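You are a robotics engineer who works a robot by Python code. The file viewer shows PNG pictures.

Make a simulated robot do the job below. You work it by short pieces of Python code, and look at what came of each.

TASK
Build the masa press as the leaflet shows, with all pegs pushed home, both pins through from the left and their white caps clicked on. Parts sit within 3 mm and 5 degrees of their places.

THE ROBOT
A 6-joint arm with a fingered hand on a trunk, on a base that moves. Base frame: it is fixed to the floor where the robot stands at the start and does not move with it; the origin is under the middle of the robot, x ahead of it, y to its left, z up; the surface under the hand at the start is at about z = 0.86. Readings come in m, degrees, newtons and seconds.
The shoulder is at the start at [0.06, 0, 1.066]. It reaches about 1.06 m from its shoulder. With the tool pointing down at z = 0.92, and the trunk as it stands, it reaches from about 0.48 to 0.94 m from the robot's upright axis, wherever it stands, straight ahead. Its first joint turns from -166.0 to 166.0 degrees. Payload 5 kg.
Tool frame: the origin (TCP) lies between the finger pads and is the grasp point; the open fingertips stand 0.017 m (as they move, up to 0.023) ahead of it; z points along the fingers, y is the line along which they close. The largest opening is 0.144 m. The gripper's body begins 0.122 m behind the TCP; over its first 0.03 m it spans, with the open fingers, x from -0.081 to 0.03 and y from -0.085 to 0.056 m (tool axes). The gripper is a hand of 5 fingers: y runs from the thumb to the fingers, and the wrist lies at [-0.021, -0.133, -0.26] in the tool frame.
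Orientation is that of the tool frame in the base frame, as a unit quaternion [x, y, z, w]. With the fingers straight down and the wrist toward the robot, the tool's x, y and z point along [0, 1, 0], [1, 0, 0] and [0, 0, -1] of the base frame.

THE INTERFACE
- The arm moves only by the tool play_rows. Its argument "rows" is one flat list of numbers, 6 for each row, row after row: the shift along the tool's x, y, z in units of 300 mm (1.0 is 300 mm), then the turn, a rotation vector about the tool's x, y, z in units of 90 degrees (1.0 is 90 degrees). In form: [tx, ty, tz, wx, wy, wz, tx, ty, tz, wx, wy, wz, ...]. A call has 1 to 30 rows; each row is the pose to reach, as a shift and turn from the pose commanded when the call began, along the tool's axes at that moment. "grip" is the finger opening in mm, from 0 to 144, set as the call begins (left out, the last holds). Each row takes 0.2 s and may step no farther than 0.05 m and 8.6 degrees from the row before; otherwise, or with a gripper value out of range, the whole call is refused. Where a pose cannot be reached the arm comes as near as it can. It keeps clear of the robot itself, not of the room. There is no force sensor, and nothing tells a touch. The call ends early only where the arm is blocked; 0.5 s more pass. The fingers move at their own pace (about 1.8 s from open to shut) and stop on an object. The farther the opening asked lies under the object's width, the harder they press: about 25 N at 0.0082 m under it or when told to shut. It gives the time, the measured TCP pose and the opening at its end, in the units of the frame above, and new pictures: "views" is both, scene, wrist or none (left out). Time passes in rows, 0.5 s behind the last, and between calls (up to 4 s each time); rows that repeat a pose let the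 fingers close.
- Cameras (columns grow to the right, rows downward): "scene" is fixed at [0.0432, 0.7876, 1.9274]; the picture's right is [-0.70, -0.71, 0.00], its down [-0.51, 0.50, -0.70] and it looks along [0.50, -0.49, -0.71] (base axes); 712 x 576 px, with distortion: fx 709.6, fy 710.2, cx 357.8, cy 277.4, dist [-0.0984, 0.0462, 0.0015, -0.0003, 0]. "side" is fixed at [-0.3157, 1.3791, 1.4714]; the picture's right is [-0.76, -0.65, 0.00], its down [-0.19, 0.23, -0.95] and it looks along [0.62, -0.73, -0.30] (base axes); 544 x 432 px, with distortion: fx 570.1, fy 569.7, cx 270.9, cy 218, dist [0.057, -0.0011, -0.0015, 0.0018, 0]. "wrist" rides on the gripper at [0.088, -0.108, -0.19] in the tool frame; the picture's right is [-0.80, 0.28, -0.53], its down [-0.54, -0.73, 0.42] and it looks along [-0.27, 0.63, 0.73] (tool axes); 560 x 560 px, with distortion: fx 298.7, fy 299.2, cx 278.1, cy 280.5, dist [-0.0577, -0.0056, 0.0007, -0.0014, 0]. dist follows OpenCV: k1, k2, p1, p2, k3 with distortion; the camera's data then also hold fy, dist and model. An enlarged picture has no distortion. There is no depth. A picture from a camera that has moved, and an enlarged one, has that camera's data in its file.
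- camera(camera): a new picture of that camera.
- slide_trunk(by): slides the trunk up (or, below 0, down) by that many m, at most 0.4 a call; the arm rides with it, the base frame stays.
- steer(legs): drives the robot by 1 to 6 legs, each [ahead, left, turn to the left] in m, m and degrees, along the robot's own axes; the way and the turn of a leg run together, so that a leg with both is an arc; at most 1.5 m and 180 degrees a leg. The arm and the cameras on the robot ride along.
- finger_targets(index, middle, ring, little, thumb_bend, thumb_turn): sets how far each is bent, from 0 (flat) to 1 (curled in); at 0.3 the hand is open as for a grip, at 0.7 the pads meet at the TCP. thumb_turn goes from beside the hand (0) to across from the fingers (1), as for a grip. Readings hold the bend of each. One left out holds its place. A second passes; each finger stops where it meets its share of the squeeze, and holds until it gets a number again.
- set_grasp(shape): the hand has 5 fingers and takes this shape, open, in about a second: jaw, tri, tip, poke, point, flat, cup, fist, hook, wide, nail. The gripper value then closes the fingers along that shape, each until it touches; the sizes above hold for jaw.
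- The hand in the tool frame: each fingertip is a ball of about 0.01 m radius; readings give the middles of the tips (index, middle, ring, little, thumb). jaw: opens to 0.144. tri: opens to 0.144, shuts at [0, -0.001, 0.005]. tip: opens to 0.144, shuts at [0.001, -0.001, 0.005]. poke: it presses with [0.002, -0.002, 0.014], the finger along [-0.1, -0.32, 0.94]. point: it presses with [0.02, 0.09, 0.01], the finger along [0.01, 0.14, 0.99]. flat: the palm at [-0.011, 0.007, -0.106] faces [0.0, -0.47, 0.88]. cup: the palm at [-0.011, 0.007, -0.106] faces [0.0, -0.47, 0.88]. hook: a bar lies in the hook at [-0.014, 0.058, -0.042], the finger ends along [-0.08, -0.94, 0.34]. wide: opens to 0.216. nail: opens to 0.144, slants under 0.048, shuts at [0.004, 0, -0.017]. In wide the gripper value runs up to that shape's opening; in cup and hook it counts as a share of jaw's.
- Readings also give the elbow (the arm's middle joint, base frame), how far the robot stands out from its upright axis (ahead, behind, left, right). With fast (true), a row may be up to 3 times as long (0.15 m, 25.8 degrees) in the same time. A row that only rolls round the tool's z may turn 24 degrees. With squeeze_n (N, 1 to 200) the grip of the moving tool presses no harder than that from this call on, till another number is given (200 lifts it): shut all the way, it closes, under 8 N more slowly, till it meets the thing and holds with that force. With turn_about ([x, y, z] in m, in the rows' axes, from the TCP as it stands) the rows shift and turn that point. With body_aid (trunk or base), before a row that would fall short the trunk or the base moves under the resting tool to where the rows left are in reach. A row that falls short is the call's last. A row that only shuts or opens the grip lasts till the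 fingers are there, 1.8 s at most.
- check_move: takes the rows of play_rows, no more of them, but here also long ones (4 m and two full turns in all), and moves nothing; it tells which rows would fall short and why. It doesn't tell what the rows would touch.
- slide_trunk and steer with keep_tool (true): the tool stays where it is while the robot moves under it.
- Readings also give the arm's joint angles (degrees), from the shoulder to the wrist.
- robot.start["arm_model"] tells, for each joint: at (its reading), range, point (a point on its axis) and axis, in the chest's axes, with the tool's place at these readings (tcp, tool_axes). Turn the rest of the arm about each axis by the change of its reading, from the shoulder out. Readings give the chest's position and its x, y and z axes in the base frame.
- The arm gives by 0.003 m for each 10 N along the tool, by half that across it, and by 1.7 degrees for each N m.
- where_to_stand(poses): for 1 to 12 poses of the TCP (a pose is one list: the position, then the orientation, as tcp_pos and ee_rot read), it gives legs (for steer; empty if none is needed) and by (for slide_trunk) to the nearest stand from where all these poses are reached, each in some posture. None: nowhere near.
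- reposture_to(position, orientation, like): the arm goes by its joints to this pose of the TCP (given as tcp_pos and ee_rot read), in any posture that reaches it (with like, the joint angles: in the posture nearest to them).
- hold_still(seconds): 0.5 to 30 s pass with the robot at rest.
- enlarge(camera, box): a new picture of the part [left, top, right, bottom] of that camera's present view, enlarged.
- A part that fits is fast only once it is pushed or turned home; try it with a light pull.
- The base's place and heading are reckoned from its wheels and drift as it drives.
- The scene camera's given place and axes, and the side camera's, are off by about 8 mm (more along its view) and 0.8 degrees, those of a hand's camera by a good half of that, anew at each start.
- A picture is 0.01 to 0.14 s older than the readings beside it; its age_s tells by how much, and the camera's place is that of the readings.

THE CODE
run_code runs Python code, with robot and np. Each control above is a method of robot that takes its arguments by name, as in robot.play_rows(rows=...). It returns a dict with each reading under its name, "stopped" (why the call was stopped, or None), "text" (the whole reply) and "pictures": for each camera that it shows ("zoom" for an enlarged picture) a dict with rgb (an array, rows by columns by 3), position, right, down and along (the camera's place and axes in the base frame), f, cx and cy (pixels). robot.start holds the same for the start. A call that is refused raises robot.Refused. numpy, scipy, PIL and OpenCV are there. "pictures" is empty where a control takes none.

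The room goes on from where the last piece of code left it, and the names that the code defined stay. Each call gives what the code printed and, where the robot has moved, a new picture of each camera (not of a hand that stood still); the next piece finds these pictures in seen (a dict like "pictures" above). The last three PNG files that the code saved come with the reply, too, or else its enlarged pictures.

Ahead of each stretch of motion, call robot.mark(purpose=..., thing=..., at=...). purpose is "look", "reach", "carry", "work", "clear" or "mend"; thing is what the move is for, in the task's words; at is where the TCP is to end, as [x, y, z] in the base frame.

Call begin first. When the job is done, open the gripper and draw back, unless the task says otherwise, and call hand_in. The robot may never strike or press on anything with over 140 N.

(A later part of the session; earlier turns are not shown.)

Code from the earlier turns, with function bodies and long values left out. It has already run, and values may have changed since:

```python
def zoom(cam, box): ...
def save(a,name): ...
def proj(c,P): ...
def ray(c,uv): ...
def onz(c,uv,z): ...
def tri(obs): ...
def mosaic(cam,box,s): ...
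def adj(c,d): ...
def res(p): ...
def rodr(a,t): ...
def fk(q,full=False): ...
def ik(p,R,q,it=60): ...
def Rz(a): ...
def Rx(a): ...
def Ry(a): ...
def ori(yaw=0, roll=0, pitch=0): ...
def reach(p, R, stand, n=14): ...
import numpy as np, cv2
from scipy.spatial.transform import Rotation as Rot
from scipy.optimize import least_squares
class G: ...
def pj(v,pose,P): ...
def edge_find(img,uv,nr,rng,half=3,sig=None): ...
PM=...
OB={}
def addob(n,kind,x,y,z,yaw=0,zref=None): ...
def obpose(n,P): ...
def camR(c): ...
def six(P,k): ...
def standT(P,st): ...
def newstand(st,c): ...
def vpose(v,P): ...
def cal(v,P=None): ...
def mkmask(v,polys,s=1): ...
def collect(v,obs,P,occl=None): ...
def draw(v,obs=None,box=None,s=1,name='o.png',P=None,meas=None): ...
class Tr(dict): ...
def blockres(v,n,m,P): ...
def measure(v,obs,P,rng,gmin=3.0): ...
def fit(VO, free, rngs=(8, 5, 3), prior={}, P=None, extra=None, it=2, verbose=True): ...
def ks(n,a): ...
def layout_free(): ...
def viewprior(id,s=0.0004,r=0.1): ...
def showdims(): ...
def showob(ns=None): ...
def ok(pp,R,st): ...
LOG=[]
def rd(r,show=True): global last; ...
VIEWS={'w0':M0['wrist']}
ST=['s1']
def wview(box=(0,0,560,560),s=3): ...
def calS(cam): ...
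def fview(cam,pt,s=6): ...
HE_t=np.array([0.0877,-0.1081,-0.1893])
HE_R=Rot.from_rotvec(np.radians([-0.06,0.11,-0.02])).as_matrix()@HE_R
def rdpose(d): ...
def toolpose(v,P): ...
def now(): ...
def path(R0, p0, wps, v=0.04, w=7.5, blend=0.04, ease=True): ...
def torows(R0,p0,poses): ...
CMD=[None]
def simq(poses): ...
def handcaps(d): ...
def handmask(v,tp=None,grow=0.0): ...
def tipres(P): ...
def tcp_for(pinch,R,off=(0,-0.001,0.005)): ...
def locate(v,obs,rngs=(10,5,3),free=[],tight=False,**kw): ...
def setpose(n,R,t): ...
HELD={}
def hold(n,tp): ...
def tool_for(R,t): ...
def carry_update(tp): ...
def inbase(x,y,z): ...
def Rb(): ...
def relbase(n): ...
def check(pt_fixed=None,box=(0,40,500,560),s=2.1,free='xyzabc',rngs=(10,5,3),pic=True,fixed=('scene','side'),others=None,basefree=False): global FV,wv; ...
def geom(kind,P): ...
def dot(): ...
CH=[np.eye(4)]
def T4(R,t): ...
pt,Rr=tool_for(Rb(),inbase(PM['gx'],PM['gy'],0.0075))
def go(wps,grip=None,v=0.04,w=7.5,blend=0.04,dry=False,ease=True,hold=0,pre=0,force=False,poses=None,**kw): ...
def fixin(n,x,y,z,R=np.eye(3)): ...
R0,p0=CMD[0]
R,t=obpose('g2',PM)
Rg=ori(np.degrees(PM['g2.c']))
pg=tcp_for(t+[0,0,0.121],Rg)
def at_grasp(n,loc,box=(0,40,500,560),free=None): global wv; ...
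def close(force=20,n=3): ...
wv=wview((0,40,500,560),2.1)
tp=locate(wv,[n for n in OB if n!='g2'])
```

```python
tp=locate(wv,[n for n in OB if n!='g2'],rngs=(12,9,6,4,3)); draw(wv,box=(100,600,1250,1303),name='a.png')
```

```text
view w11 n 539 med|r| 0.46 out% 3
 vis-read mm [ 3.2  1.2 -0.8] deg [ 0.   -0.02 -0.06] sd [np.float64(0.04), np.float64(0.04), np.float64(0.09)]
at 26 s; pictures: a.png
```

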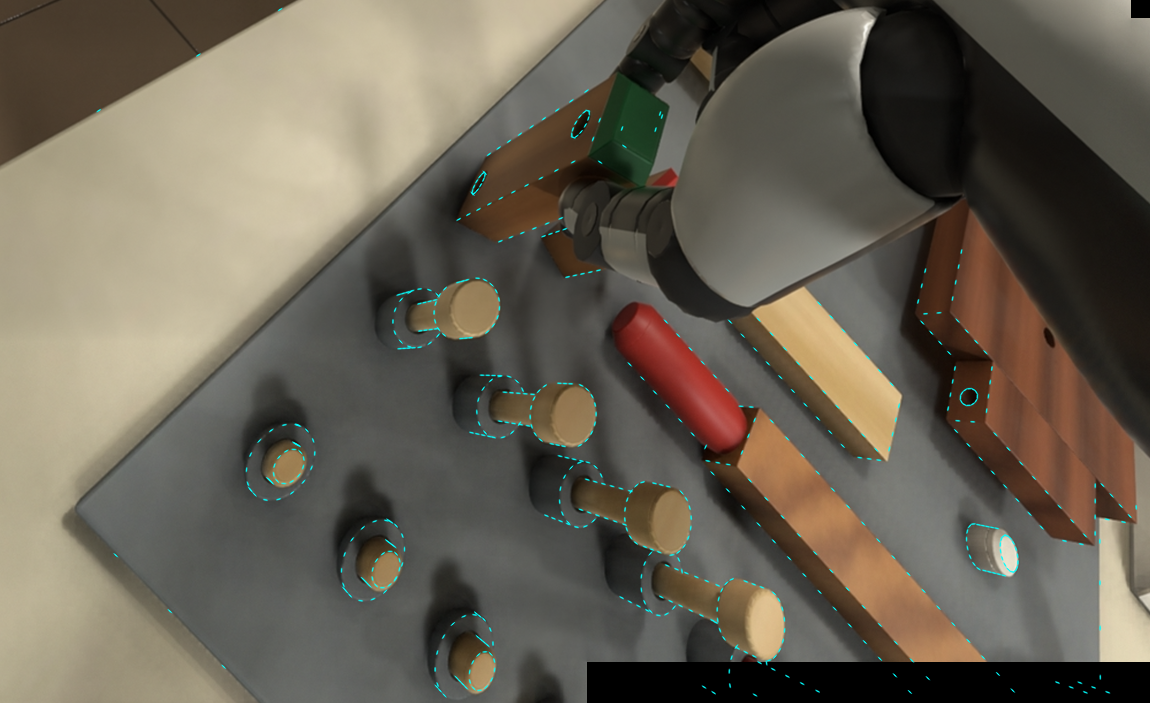

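```python
locate.__defaults__=((13,9,6,4,3),[],False)
fit([(wv,['g2'])],ks('g2','xyzabc'),rngs=(6,3),prior={'g2.z':(0,0.0003)}); hold('g2',tp); CMD[0]=tp; R0,p0=tp
pt,Rr=tool_for(Rb(),inbase(PM['gx'],-PM['gy'],PM['bH']+0.006))
robot.mark(purpose='carry',thing='second green post',at=list(pt-[0,0,0.036]))
go([(p0+[0,0,0.125],R0),((0.765,0.40,1.125),ori(17)),((0.75,0.05,1.12),ori(8)),((0.765,-0.29,1.075),Rr),(pt+[-0.012,0,0.03],Rr),(pt,Rr)],v=0.047,blend=0.03)
tp=check()
```

```text
view w11 n 51 med|r| 0.25 out% 0
held g2 t [ 0.0012 -0.0007  0.1255] axes [[-0.012, 1.0, 0.001], [1.0, 0.012, 0.006], [0.006, 0.001, -1.0]]
rows 25 end q [ 34.  40.  59.  10.  62. -63.] maxerr 0.0mm minsv 0.066 maxdq 10 elbow max 99 min 54
t 32.3 tcp [0.8489, -0.3152, 1.0287] [0.694, 0.72, 0.002, 0.001] w 0.0309 q [33.5, 39.0, 0.0, 60.2, 10.3, 61.0, -63.1] chest [0.1003, 0.0256, 1.065]  
 meas-cmd mm [-0.9 -0.4  2.2] deg [-0.25 -0.19 -0.03]
w12 he_t [ 0.0881 -0.109  -0.1885] he_R diff [-0.193   0.1625  0.023 ]
 view w12 n 168 med|r| 0.27 out% 2
 vis-read mm [-1.1 -0.7 -0.6] deg [ 0.13 -0.18  0.06] sd [np.float64(0.07), np.float64(0.06), np.float64(0.08)]
 view w12 n 50 med|r| 0.64 out% 2
 view scene13 n 48 med|r| 0.33 out% 8
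 view side13 n 43 med|r| 0.17 out% 0
 part moved in hand mm [-0.1 -1.2  0.7] deg [-0.45  0.32  1.68]
held g2 t [-0.0001 -0.0008  0.1248] axes [[0.017, 1.0, 0.007], [1.0, -0.017, 0.013], [0.013, 0.007, -1.0]]
 in base frame mm [118.9 -30.7  48.7] z-axis [-0.0008  0.0098  1.    ] x-axis [0.9996 0.0298 0.0005]
at 32 s; pictures: scene, wrist, side, a.png
```

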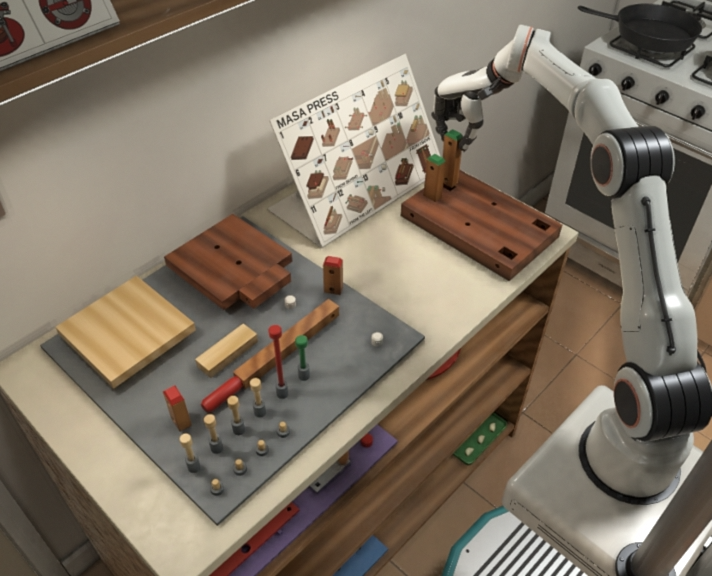

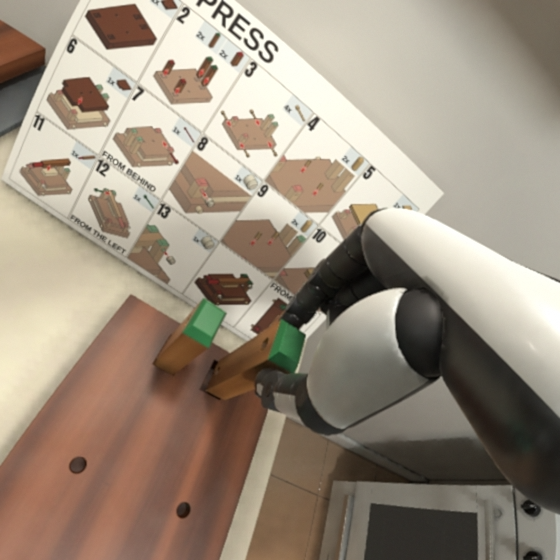

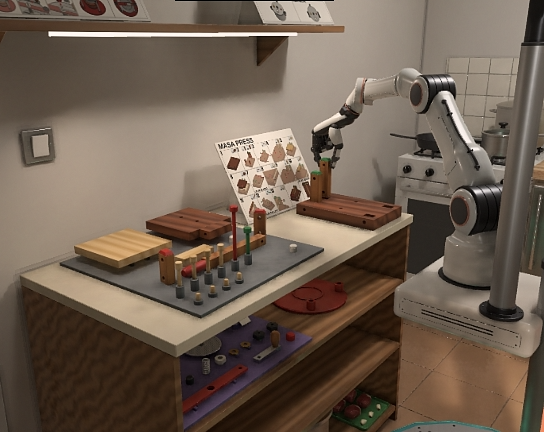

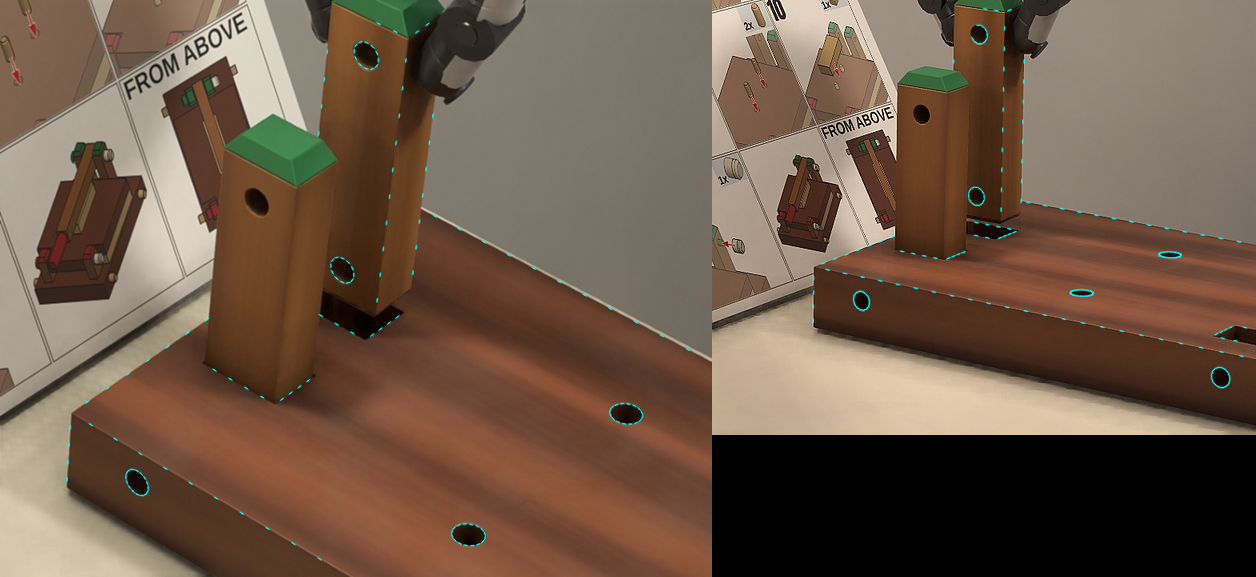

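```python
def track_report(ids):
    A=[T4(*toolpose(VIEWS[i],PM)) for i in ids]; C=[VIEWS[i]['rd']['chain'] for i in ids]
    def rs(x):
        C0=T4(Rot.from_rotvec(x[3:]).as_matrix(),x[:3])@A[0]@np.linalg.inv(C[0])
        return np.array([np.r_[(a[:3,3]-(C0@c)[:3,3])*1000,np.degrees(Rot.from_matrix(a[:3,:3]@(C0@c)[:3,:3].T).as_rotvec())*4] for a,c in zip(A,C)])
    r=rs(least_squares(lambda x:rs(x).ravel(),np.zeros(6)).x)
    for i,x in zip(ids,r): print(i,x[:3].round(1),(x[3:]/4).round(2))
CMD[0]=tp
pt,Rr=tool_for(Rb(),inbase(PM['gx'],-0.0281,0.0425)); pt2,_=tool_for(Rb(),inbase(PM['gx'],-0.0281,0.030))
go(None,poses=[(pt+[0,0,0.003],Rr),(pt,Rr),(pt*0.7+pt2*0.3,Rr),(pt*0.35+pt2*0.65,Rr),(pt2,Rr)])
tp=check(); track_report(['w8','w9','w10','w11','w12','w13'])
```

```text
rows 5 end q [ 33.  39.  62.  12.  58. -62.] maxerr 0.0mm minsv 0.075 maxdq 2 elbow max 62 min 61
t 33.5 tcp [0.848, -0.3147, 1.0087] [0.704, 0.711, 0.008, -0.003] w 0.0307 q [33.5, 39.0, 0.0, 63.0, 12.2, 57.7, -62.0] chest [0.1004, 0.0256, 1.0649]  
 meas-cmd mm [-1.1 -0.2 -0.7] deg [ 0.13 -0.02  0.11]
w13 he_t [ 0.0858 -0.1083 -0.1893] he_R diff [-0.0414  0.2569 -0.0714]
 view w13 n 162 med|r| 0.34 out% 2
 vis-read mm [-0.6 -0.3  0.4] deg [ 0.07 -0.08  0.12] sd [np.float64(0.06), np.float64(0.05), np.float64(0.08)]
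 view w13 n 46 med|r| 0.4 out% 4
 view scene14 n 43 med|r| 0.27 out% 2
 view side14 n 37 med|r| 0.21 out% 0
 part moved in hand mm [ 1.3  0.  -0.1] deg [-0.   -0.77 -0.14]
held g2 t [-0.0001  0.0005  0.1249] axes [[0.015, 1.0, -0.006], [1.0, -0.015, 0.014], [0.014, -0.007, -1.0]]
 in base frame mm [120.  -28.2  29.6] z-axis [-0.0153 -0.0029  0.9999] x-axis [0.9999 0.0015 0.0153]
w8 [-0.1 -1.6 -0.3] [0.18 0.08 0.12]
w9 [-0.4 -0.6  1.8] [ 0.1  -0.16  0.11]
w10 [ 0.1  2.9 -0.1] [-0.04  0.31  0.14]
w11 [ 0.6  0.5 -0.5] [0.06 0.22 0.13]
w12 [ 0.8 -0.3 -0.3] [-0.05 -0.15  0.15]
w13 [-0.9 -0.9 -0.6] [ 0.14 -0.25  0.38]
at 34 s; pictures: scene, wrist, side, a.png
```

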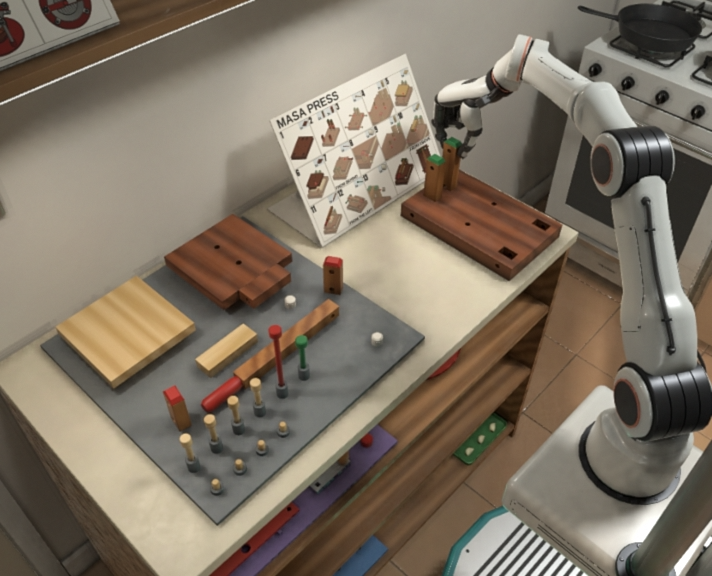

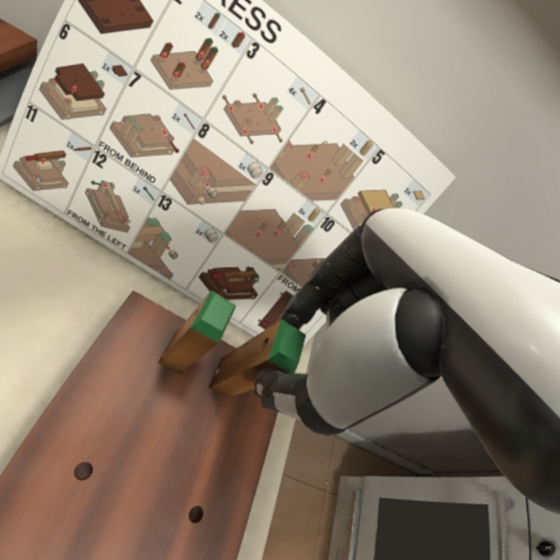

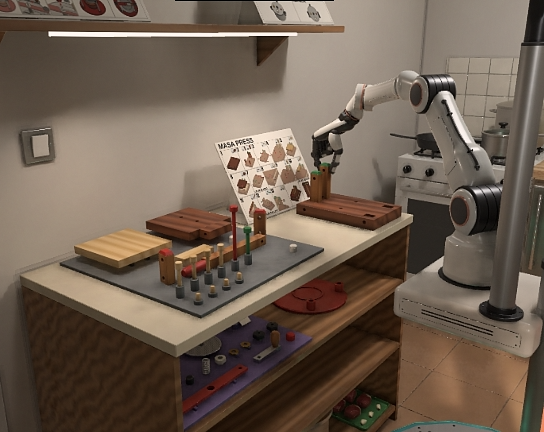

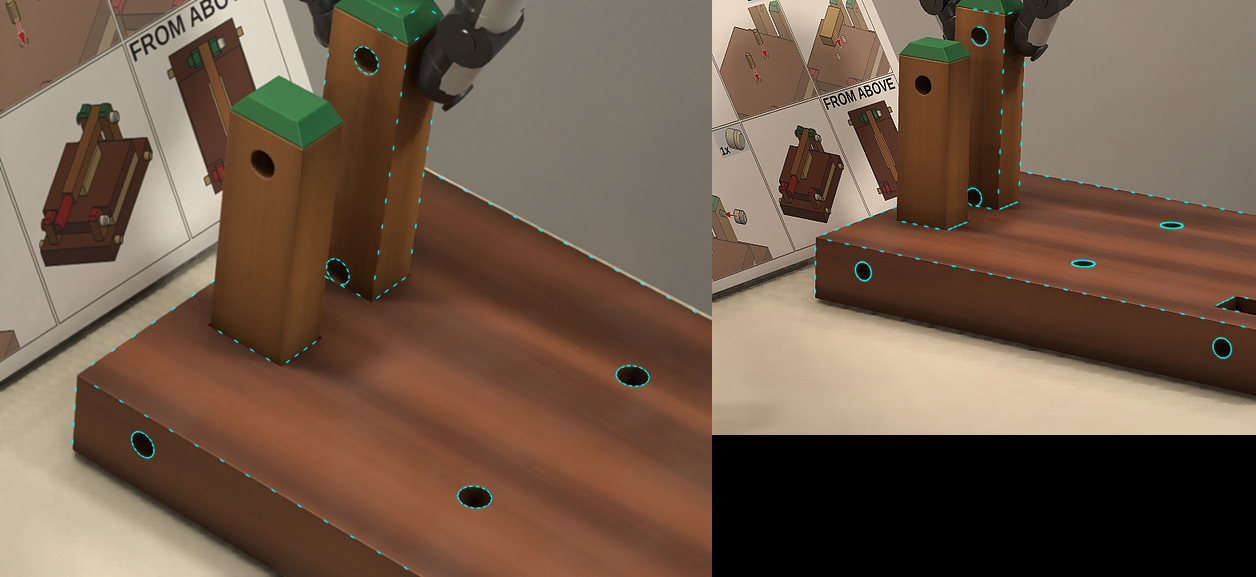

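```python
def seat(n,x,y,z,press=0.0025,tp=None):
    R0,p0=tp; Rp,tq=obpose(n,PM); pinch_h=np.linalg.norm(HELD['t'])
    top=tq+Rp[:,2]*pinch_h; want=inbase(x,y,z+pinch_h-press); d=want-top
    CMD[0]=tp; robot.mark(purpose='work',thing='post',at=list(p0+d)); go([(p0+d,R0)],v=0.007)
seat('g2',PM['gx'],-0.0281,0.010,tp=tp); tp=check(pic=False); dot()
```

```text
rows 5 end q [ 34.  40.  64.  14.  55. -63.] maxerr 0.0mm minsv 0.077 maxdq 1 elbow max 64 min 63
t 34.7 tcp [0.8501, -0.3151, 0.9889] [0.703, 0.711, 0.006, -0.004] w 0.0308 q [33.3, 40.0, 0.0, 64.1, 13.5, 55.4, -62.4] chest [0.1001, 0.0256, 1.065]  
 meas-cmd mm [ 0.6 -0.6  1.9] deg [-0.15  0.33 -0.03]
w14 he_t [ 0.0874 -0.1089 -0.1908] he_R diff [-0.0789  0.3165  0.0491]
 view w14 n 152 med|r| 0.44 out% 2
 vis-read mm [-0.5  0.4  0.6] deg [ 0.12 -0.21  0.01] sd [np.float64(0.05), np.float64(0.04), np.float64(0.07)]
 view w14 n 33 med|r| 0.47 out% 3
 view scene15 n 31 med|r| 0.35 out% 10
 view side15 n 24 med|r| 0.2 out% 0
 part moved in hand mm [-1.  -1.2  0.3] deg [-0.6   0.55 -0.29]
held g2 t [-0.0012 -0.0005  0.1246] axes [[0.01, 1.0, 0.003], [1.0, -0.01, 0.024], [0.024, 0.003, -1.0]]
 in base frame mm [120.9 -29.1  10.3] z-axis [-0.0033  0.0078  1.    ] x-axis [ 1.     -0.0039  0.0033]
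at 35 s; pictures: scene, wrist, side, dot.png
```

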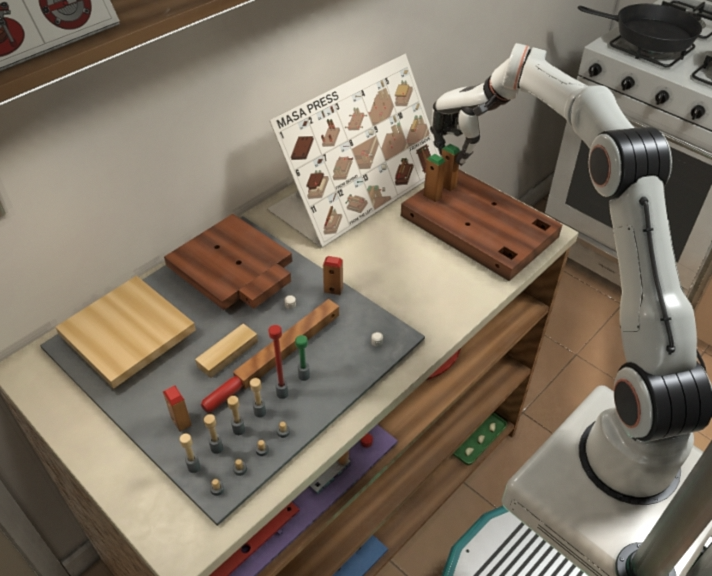

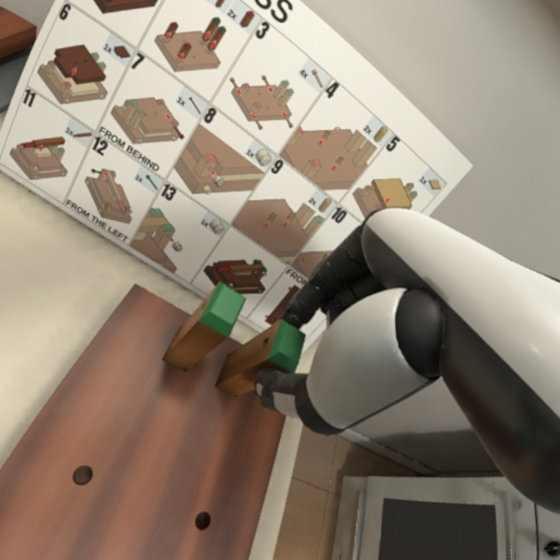

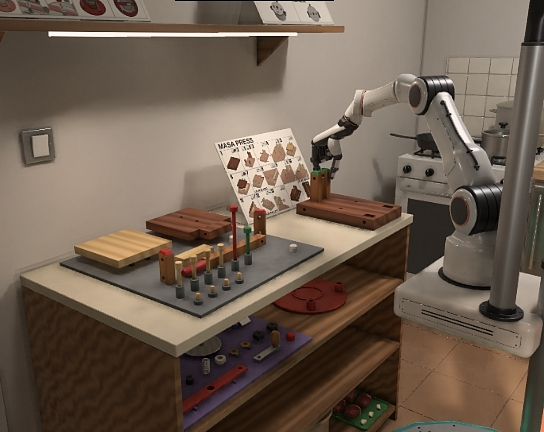

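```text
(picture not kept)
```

```python
fixin('g2',0.1202,-0.0281,0.010)
R0,p0=CMD[0]
R,t=obpose('r2',PM); Rg=ori(np.degrees(PM['r2.c'])); pg=tcp_for(t+[0,0,0.069],Rg); print(pg)
robot.mark(purpose='reach',thing='red post',at=list(pg))
go([(p0+[0,0,0.075],R0),((0.79,0.1,1.085),ori(-2)),((0.785,0.42,1.085),ori(-8)),(pg+[0,0,0.09],Rg),(pg+[0,0,0.028],Rg)],grip=58,pre=2,v=0.047,blend=0.035)
tp=at_grasp('r2',[0,0,0.069])
```

```text
[0.7624 0.513  0.9389]
rows 25 end q [-46.  43.  62. -55.  68.  52.] maxerr 0.0mm minsv 0.069 maxdq 9 elbow max 95 min 58
t 41.8 tcp [0.7663, 0.5128, 0.9663] [0.766, 0.643, -0.003, 0.001] w 0.0583 q [-46.0, 43.8, 0.0, 60.8, -54.7, 68.5, 51.7] chest [0.1005, 0.0266, 1.0657]  
 meas-cmd mm [ 3.1 -0.9 -0.5] deg [-0.31  0.19 -0.39]
w15 he_t [ 0.0869 -0.1085 -0.1883] he_R diff [ 0.1293  0.1247 -0.027 ]
 view w15 n 655 med|r| 0.54 out% 6
 vis-read mm [ 2.4  1.9 -1.1] deg [-0.02  0.07  0.05] sd [np.float64(0.02), np.float64(0.03), np.float64(0.05)]
r2 point in tool mm [-1.8 -6.1 31.4] tips [0.0001, 0.0388, 0.0063] [-0.0002, -0.0405, 0.0039]
at 42 s; pictures: scene, wrist, side, dot.png
```

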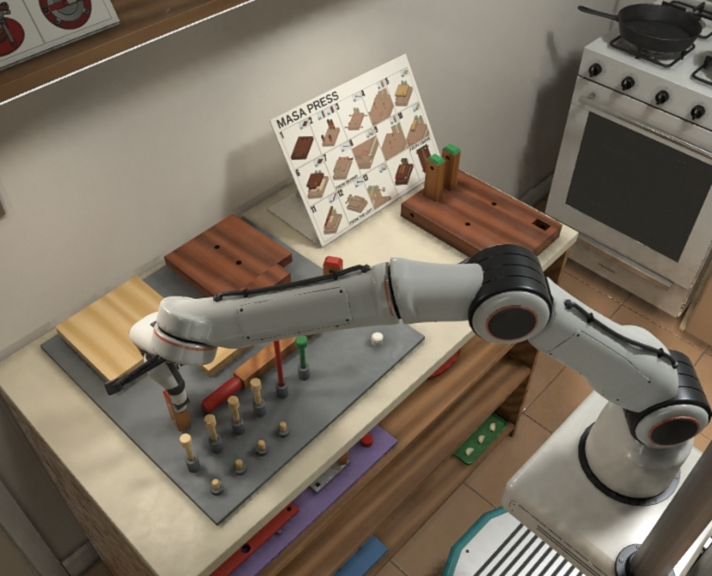

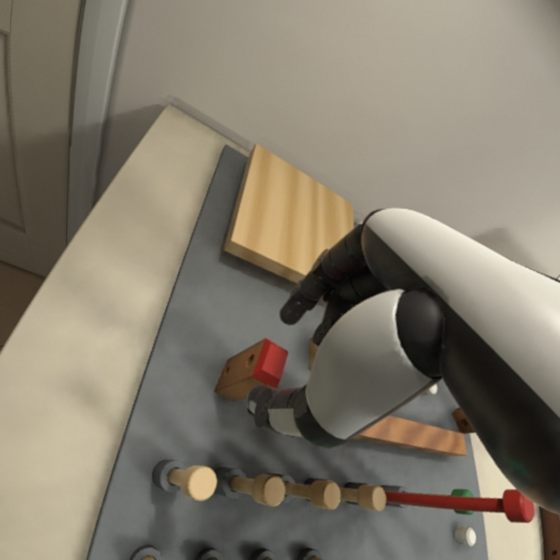

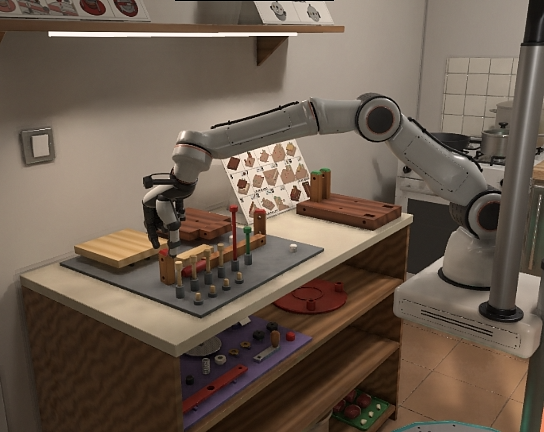

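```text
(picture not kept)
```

```python
GOOD=['w1','w2','w3','w4','w5','w7','w8','w9','w10','w11','w12','w13','w14','w15']
def recal(ids=None,he=True):
    ids=ids or GOOD; allv=[v for v in VIEWS.values()]; CP={v['id']:vpose(v,PM) for v in allv}
    sts=list(dict.fromkeys(VIEWS[i]['st'] for i in ids)); keys=(ks('he','xyzabc') if he else [])+sum([ks(s,'xyzabc') for s in sts],[])
    def tool_from_cam(i,P):
        d=six(P,'he'); Rc,c=CP[i]; Rt=Rc@(Rot.from_rotvec(d[3:]).as_matrix()@HE_R).T; return Rt,c-Rt@(HE_t+d[:3])
    def err(i,P):
        Rt,t=tool_from_cam(i,P); R,p=rdpose(VIEWS[i]['rd']); Rs,ts=standT(P,VIEWS[i]['st']); return np.r_[t-(Rs@p+ts),Rot.from_matrix(Rt@(Rs@R).T).as_rotvec()]
    def rs(x):
        P=dict(PM); P.update(zip(keys,x)); r=[err(i,P)/np.r_[[0.0006]*3,[0.002]*3] for i in ids]
        r.append(six(P,'he')/np.r_[[0.005]*3,[0.01]*3])
        for s in sts: r.append(six(P,s)/np.array([0.05,0.05,0.01,0.003,0.003,0.05]))
        for s in sts[1:]: r.append((six(P,s)-six(P,sts[0]))[2:5]/np.array([0.0005,0.001,0.001]))
        return np.concatenate(r)
    s=least_squares(rs,np.array([PM[k] for k in keys]),x_scale=0.001,loss='soft_l1',f_scale=2); PM.update(zip(keys,s.x))
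    for v in allv: PM.update(zip(ks(v['id'],'xyzabc'),err(v['id'],PM)))
    E=np.array([six(PM,i) for i in ids]); print('he',(six(PM,'he')[:3]*1000).round(1),np.degrees(six(PM,'he')[3:]).round(2),'rms mm',(E[:,:3].std(0)*1000).round(2),'deg',np.degrees(E[:,3:].std(0)).round(2))
    for s_ in sts[-2:]: print(s_,(six(PM,s_)[:3]*1000).round(1),np.degrees(six(PM,s_)[3:]).round(2))
recal(); tp=toolpose(wv,PM); CMD[0]=tp
go([(pg+[0,0,0.018],Rg),(pg,Rg)],v=0.012,blend=0.005,grip=52)
close(20,2)
def after_close(n,box=(0,40,500,560),free='xyzabc',prior=None):
    global wv
    wv=wview(box,2.1); tp=locate(wv,[k for k in OB if k!=n]); GOOD.append(wv['id']); R0,t0=obpose(n,PM)
    fit([(wv,[n])],ks(n,free),rngs=(8,5,3),prior=prior or {n+'.z':(PM[n+'.z'],0.0003)}); R,t=obpose(n,PM); print(' moved mm',((t-t0)*1000).round(1),'deg',np.degrees(Rot.from_matrix(R@R0.T).as_rotvec()).round(2)); hold(n,tp); dot(); return tp
tp=after_close('r2')
```

```text
he [ 5.6 -2.5 -1.4] [-0.42  0.66 -0.45] rms mm [0.77 0.63 0.42] deg [0.08 0.09 0.07]
s1 [-0.   0.8 -0.3] [-0.04 -0.01 -0.19]
rows 4 end q [-46.  44.  65. -55.  64.  56.] maxerr 0.0mm minsv 0.074 maxdq 2 elbow max 65 min 62
t 43.1 tcp [0.7629, 0.5142, 0.9389] [0.763, 0.646, 0.0, 0.0] w 0.0529 q [-46.1, 44.0, 0.0, 64.5, -54.8, 64.2, 55.8] chest [0.1005, 0.0266, 1.0657]  
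 meas-cmd mm [ 2.1 -0.2 -0.5] deg [-0.04 -0.01 -0.12]
rows 2 end q [-46.  44.  65. -55.  64.  56.] maxerr 0.0mm minsv 0.077 maxdq 0 elbow max 65 min 65
t 45.0 tcp [0.7629, 0.5143, 0.9387] [0.763, 0.646, 0.0, 0.0] w 0.0317 q [-46.1, 44.0, 0.0, 64.5, -54.9, 64.2, 55.9] chest [0.1005, 0.0267, 1.0657]  
 meas-cmd mm [ 2.1 -0.1 -0.7] deg [-0.04 -0.01 -0.12]
 tips [0.0013, 0.0251, 0.0054] [-0.0002, -0.0262, 0.0049]
w16 he_t [ 0.087  -0.108  -0.1889] he_R diff [-0.004   0.1224 -0.0439]
 view w16 n 512 med|r| 0.47 out% 4
 vis-read mm [-0.3  0.4 -0. ] deg [-0.06  0.02  0.03] sd [np.float64(0.02), np.float64(0.03), np.float64(0.05)]
 view w16 n 51 med|r| 0.41 out% 4
 moved mm [ 2.8 -0.3 -0. ] deg [0.27 0.62 0.72]
held r2 t [-0.0003  0.0001  0.0733] axes [[0.014, 1.0, 0.011], [1.0, -0.014, -0.005], [-0.005, 0.012, -1.0]]
at 45 s; pictures: scene, wrist, side, dot.png
```

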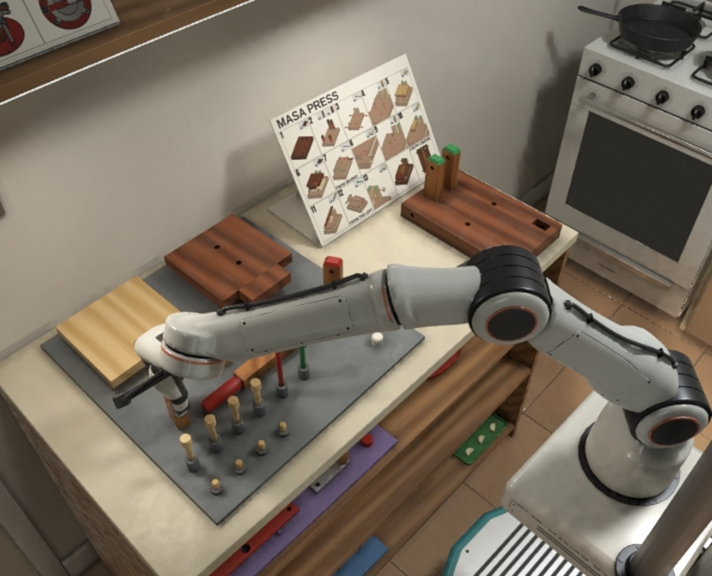

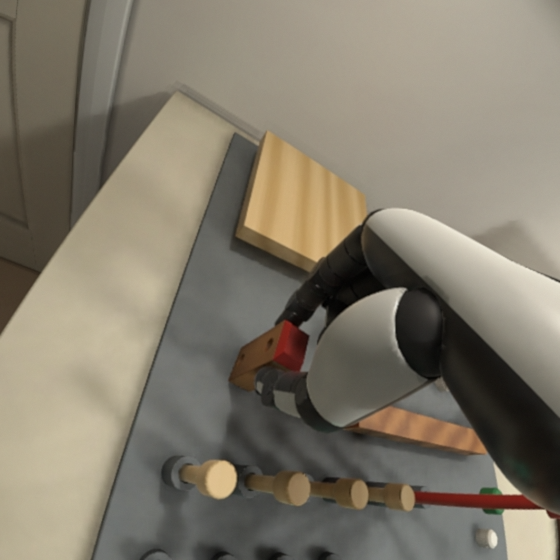

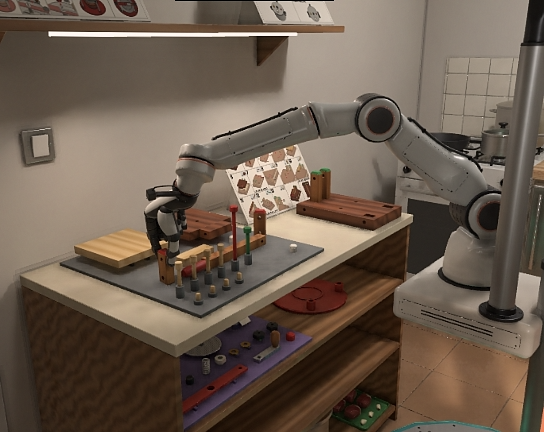

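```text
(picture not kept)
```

```python
CMD[0]=tp; R0,p0=tp
pt,Rr=tool_for(Rb(),inbase(PM['rx'],PM['ry'],PM['bH']+0.006))
robot.mark(purpose='carry',thing='red post',at=list(pt-[0,0,0.036]))
go([(p0+[0.005,0,0.12],R0),((0.785,0.38,1.075),ori(-8)),((0.76,0.12,1.07),ori(-3)),(pt+[0,0.01,0.05],Rr),(pt,Rr)],v=0.047,blend=0.035)
tp=check(); GOOD.append(wv['id'])
```

```text
rows 22 end q [ 42.   1. 121.  33.  42. -85.] maxerr 0.0mm minsv 0.065 maxdq 12 elbow max 121 min 54
t 50.5 tcp [0.6083, -0.2265, 0.9693] [0.703, 0.711, 0.003, 0.003] w 0.0313 q [41.3, 1.9, 0.0, 121.0, 33.4, 41.6, -84.4] chest [0.0999, 0.025, 1.0655]  
 meas-cmd mm [ 2.4 -1.5 -5.1] deg [ 0.22  0.17 -0.21]
w17 he_t [ 0.0865 -0.1093 -0.1884] he_R diff [-0.0274  0.0719  0.0613]
 view w17 n 341 med|r| 0.35 out% 3
 vis-read mm [-0.6 -1.2 -0.1] deg [-0.   -0.    0.05] sd [np.float64(0.05), np.float64(0.07), np.float64(0.11)]
 view w17 n 47 med|r| 0.32 out% 2
 view scene19 n 58 med|r| 0.53 out% 2
 view side19 n 63 med|r| 0.53 out% 6
 part moved in hand mm [ 0.8  0.7 -0.3] deg [ 0.27 -0.28 -0.86]
held r2 t [0.0004 0.0009 0.0736] axes [[-0.001, 1.0, 0.007], [1.0, 0.001, -0.009], [-0.009, 0.007, -1.0]]
 in base frame mm [-117.8   63.4   40.9] z-axis [-0.0023 -0.0085  1.    ] x-axis [ 0.9998 -0.0178  0.0022]
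at 51 s; pictures: scene, wrist, side, a.png
```

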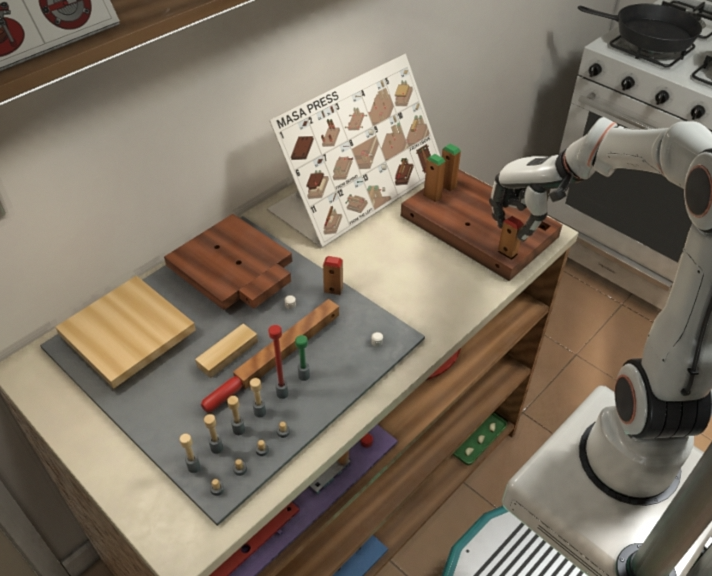

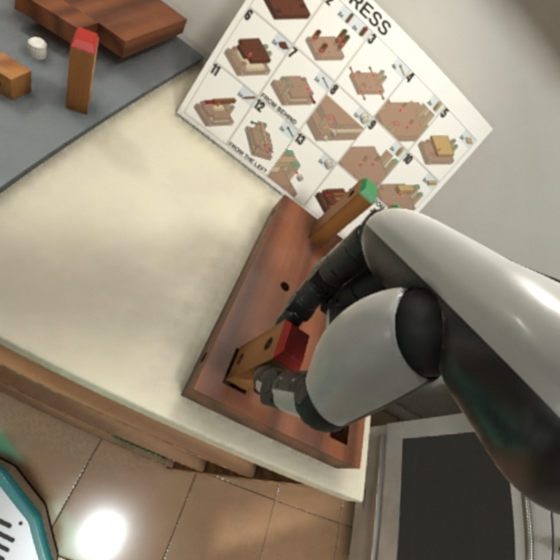

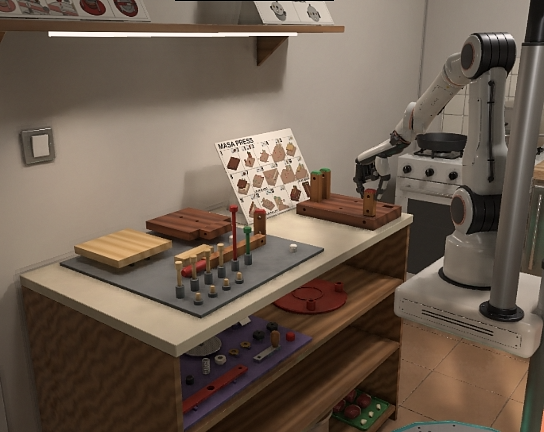

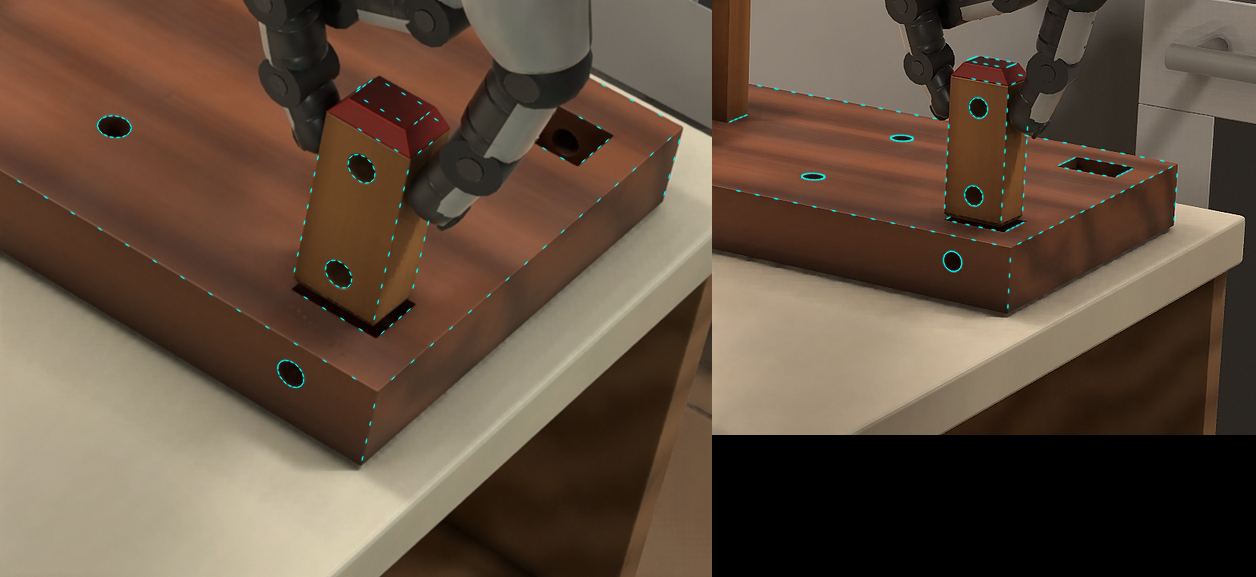

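```python
EP=[0]
def chain_est(n=25):
    L=[d for d in LOG if 'chain' in d and d.get('st')==ST[0] and d.get('ep',0)==EP[0]][-n:]
    if not L: return now()
    Rs,ts=standT(PM,ST[0]); A=[(Rs@rdpose(d)[0],Rs@rdpose(d)[1]+ts) for d in L]
    R0=Rot.from_matrix([a[0]@d['chain'][:3,:3].T for a,d in zip(A,L)]).mean().as_matrix()
    t0=np.median([a[1]-R0@d['chain'][:3,3] for a,d in zip(A,L)],axis=0)
    return R0@CH[0][:3,:3],R0@CH[0][:3,3]+t0
def go(wps,grip=None,v=0.04,w=7.5,blend=0.04,dry=False,ease=True,hold=0,pre=0,force=False,poses=None,far=False,**kw):
    if far or CMD[0] is None: CMD[0]=chain_est()
    R0,p0=CMD[0]
    poses=[(p0,R0)]*pre+(poses or path(R0,p0,wps,v,w,blend,ease)); poses+=[poses[-1]]*hold; txt,e=simq(poses); print(txt)
    if dry: return poses
    if e>3 and not force: raise RuntimeError('out of reach')
    while poses:
        part,poses=poses[:30],poses[30:]; a=dict(kw)
        if grip is not None: a['grip']=float(grip)
        Rc=chain_est()[0]; rel=[(Rc.T@(pp-p0),Rc.T@R@R0.T@Rc) for pp,R in part]
        rows=[float(x) for d,R in rel for x in np.r_[d/0.3,Rot.from_matrix(R).as_rotvec()/(np.pi/2)]]
        r=rd(robot.play_rows(rows=rows,**a)); CH[0]=CH[0]@T4(rel[-1][1],rel[-1][0]); p0,R0=part[-1]; CMD[0]=(R0,p0)
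        if r['stopped']: print(r['text']); CMD[0]=None; EP[0]+=1
        LOG[-1].update(chain=CH[0].copy(),st=ST[0],ep=EP[0])
        if r['stopped']: return r
    Rn,pn=now(); Rc,pc=chain_est(); print(' meas-aim mm',((pn-p0)*1000).round(1),'deg',np.degrees(Rot.from_matrix(Rn@R0.T).as_rotvec()).round(2),'| meas-chain',((pn-pc)*1000).round(1),np.degrees(Rot.from_matrix(Rn@Rc.T).as_rotvec()).round(2))
    return r
Rc,pc=chain_est(); print((tp[1]-pc)*1000,np.degrees(Rot.from_matrix(tp[0]@Rc.T).as_rotvec()))
CMD[0]=tp
pt,Rr=tool_for(Rb(),inbase(PM['rx'],PM['ry'],0.0415)); pt2,_=tool_for(Rb(),inbase(PM['rx'],PM['ry'],0.030))
go(None,poses=[(pt+[0,0,0.0003],Rr),(pt,Rr),(pt*0.7+pt2*0.3,Rr),(pt*0.35+pt2*0.65,Rr),(pt2,Rr)])
tp=check(pic=False); GOOD.append(wv['id']); dot()
```

```text
[-0.326  -1.7184 -2.2788] [-0.053   0.1658 -0.2984]
rows 5 end q [ 41.   2. 122.  35.  41. -87.] maxerr 0.0mm minsv 0.079 maxdq 1 elbow max 122 min 121
t 52.0 tcp [0.6065, -0.2251, 0.9603] [0.695, 0.719, -0.001, 0.007] w 0.0313 q [41.2, 2.2, 0.0, 122.1, 35.0, 40.6, -87.1] chest [0.0999, 0.025, 1.0656]  
 meas-aim mm [1.  0.2 2. ] deg [-0.16 -0.12  0.22] | meas-chain [ 0.7 -1.5 -0.1] [-0.2   0.04 -0.07]
w18 he_t [ 0.0873 -0.1084 -0.1897] he_R diff [0.0437 0.1974 0.0844]
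 view w18 n 317 med|r| 0.39 out% 4
 vis-read mm [-1.2 -0.3 -0.7] deg [-0.01  0.04 -0.01] sd [np.float64(0.05), np.float64(0.07), np.float64(0.1)]
 view w18 n 45 med|r| 0.38 out% 0
 view scene20 n 53 med|r| 0.41 out% 0
 view side20 n 60 med|r| 0.48 out% 7
 part moved in hand mm [0.1 0.  0. ] deg [-0.16 -0.08 -0.51]
held r2 t [0.0004 0.001  0.0736] axes [[-0.01, 1.0, 0.005], [1.0, 0.01, -0.006], [-0.006, 0.005, -1.0]]
 in base frame mm [-120.    64.9   31.3] z-axis [-0.0025  0.0059  1.    ] x-axis [ 1.     -0.0052  0.0025]
at 52 s; pictures: scene, wrist, side, dot.png
```

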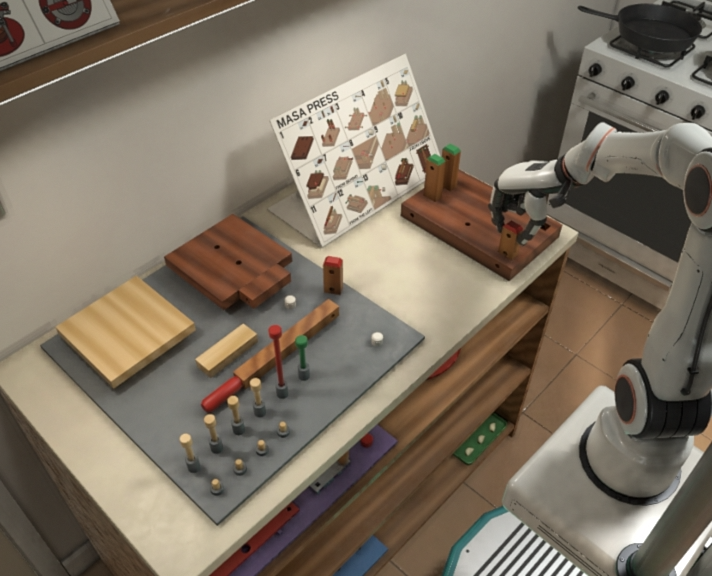

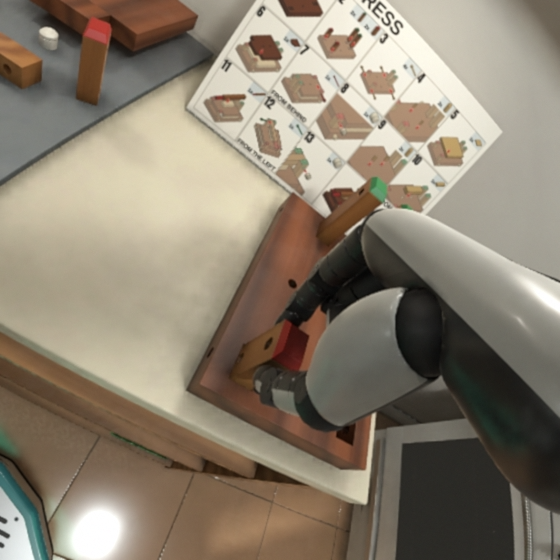

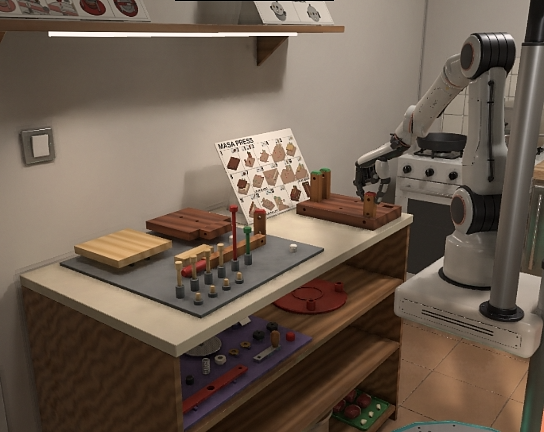

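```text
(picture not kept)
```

```python
seat('r2',PM['rx'],PM['ry'],0.010,tp=tp); tp=check(pic=False); GOOD.append(wv['id'])
if relbase('r2')[1][2]<0.0108:
    fixin('r2',-0.1201,0.065,0.010); R0,p0=CMD[0]
    R,t=obpose('r1',PM); Rg=ori(np.degrees(PM['r1.c'])); pg=tcp_for(t+[0,0,0.069],Rg,off=(0,0,0.005)); print(pg)
    robot.mark(purpose='reach',thing='second red post',at=list(pg))
    go([(p0+[0,0,0.075],R0),((0.70,-0.04,1.03),ori(18)),(pg+[0,0,0.08],Rg),(pg+[0,0,0.028],Rg)],grip=58,pre=2,v=0.047,blend=0.035)
    tp=at_grasp('r1',[0,0,0.069]); GOOD.append(wv['id'])
```

```text
rows 5 end q [ 41.   4. 123.  40.  38. -91.] maxerr 0.0mm minsv 0.074 maxdq 1 elbow max 123 min 122
t 53.3 tcp [0.605, -0.2228, 0.9371] [0.695, 0.719, -0.001, 0.009] w 0.0313 q [41.1, 4.0, 0.0, 123.5, 39.4, 37.8, -90.7] chest [0.0995, 0.0251, 1.0657]  
 meas-aim mm [-0.4  2.7  1.3] deg [-0.15 -0.2   0.01] | meas-chain [-0.8  1.   0.1] [-0.34 -0.11 -0.07]
w19 he_t [ 0.0858 -0.1077 -0.1906] he_R diff [ 0.1082  0.2055 -0.0012]
 view w19 n 257 med|r| 0.48 out% 4
 vis-read mm [ 0.3 -2.   0.6] deg [ 0.    0.09 -0.03] sd [np.float64(0.05), np.float64(0.07), np.float64(0.1)]
 view w19 n 26 med|r| 0.44 out% 0
 view scene21 n 33 med|r| 0.64 out% 3
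 view side21 n 39 med|r| 0.63 out% 10
 part moved in hand mm [ 0.4 -1.3  0.5] deg [-0.81 -0.28  0.64]
held r2 t [-0.0009  0.0014  0.0731] axes [[0.001, 1.0, 0.001], [1.0, -0.001, 0.008], [0.008, 0.001, -1.0]]
 in base frame mm [-119.5   63.9   10. ] z-axis [-0.0092  0.0227  0.9997] x-axis [0.9999 0.0058 0.0091]
[0.8082 0.0978 0.9389]
rows 15 end q [  2.  21.  96.  24.  42. -69.] maxerr 0.0mm minsv 0.074 maxdq 6 elbow max 123 min 94
t 58.4 tcp [0.8086, 0.1013, 0.9677] [0.482, 0.876, 0.002, -0.001] w 0.0575 q [1.7, 21.4, 0.0, 95.7, 24.5, 42.1, -68.9] chest [0.1001, 0.0245, 1.0661]  
 meas-aim mm [0.6 2.  0.6] deg [ 0.22 -0.02 -0.01] | meas-chain [ 0.2  0.2 -0.6] [ 0.01 -0.04 -0.08]
w20 he_t [ 0.0864 -0.1077 -0.1909] he_R diff [0.0808 0.3811 0.0232]
 view w20 n 519 med|r| 0.25 out% 1
 vis-read mm [ 1.  -0.4  0.5] deg [0.01 0.15 0.09] sd [np.float64(0.04), np.float64(0.03), np.float64(0.06)]
r1 point in tool mm [-0.6 -2.2 34.1] tips [0.0003, 0.039, 0.0061] [0.0, -0.0402, 0.0042]
at 58 s; pictures: scene, wrist, side, dot.png
```

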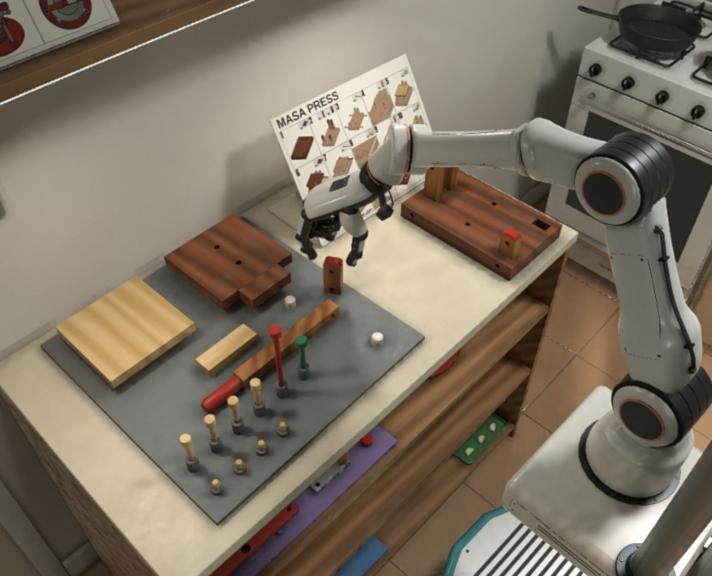

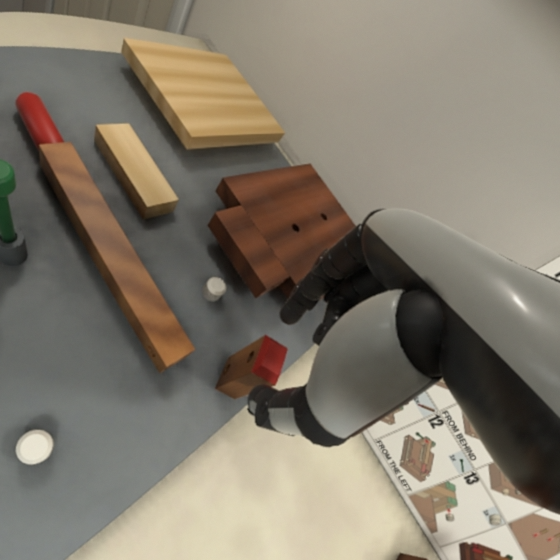

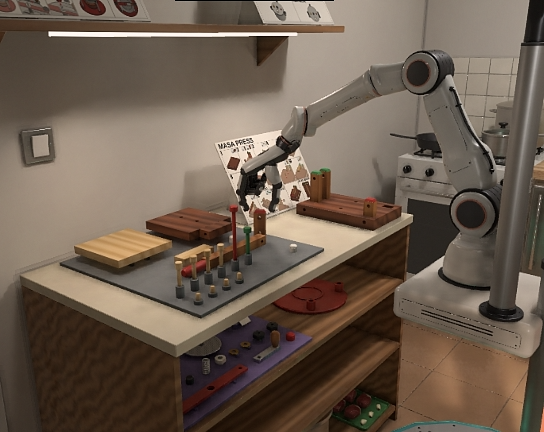

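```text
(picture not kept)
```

```python
def fixed_check(pt,objs,free,s=6,pic=True,rngs=(6,4,3),cams_=('scene','side')):
    global FV
    FV=[fview(c,pt,s) for c in cams_]
    for v in FV: v['rd']=last; handmask(v,now(),grow=0.002)
    old={k:PM[k] for k in free}; fit([(v,objs) for v in FV],free,rngs=rngs)
    print({k:round((PM[k]-old[k])*(1000 if k[-1] in 'xyz' or k[-2]!='.' else 57.3),2) for k in free})
    if pic:
        ims=[draw(v,objs,name=None) for v in FV]; H=max(i.shape[0] for i in ims)
        save(np.hstack([np.pad(i,((0,H-i.shape[0]),(0,0),(0,0))) for i in ims]),'a.png')
    return old
old=fixed_check(inbase(-0.09,0.02,0.04),['base','r2','table'],ks('base','xyc')+ks('r2','xyzab')); PM.update(old)
```

```text
view scene22 n 181 med|r| 0.26 out% 1
 view side22 n 193 med|r| 0.25 out% 2
{'base.x': np.float64(-0.11), 'base.y': np.float64(-0.08), 'base.c': np.float64(-0.03), 'r2.x': np.float64(1.24), 'r2.y': np.float64(-2.37), 'r2.z': np.float64(0.11), 'r2.a': np.float64(-1.68), 'r2.b': np.float64(-1.12)}
at 58 s; pictures: a.png
```

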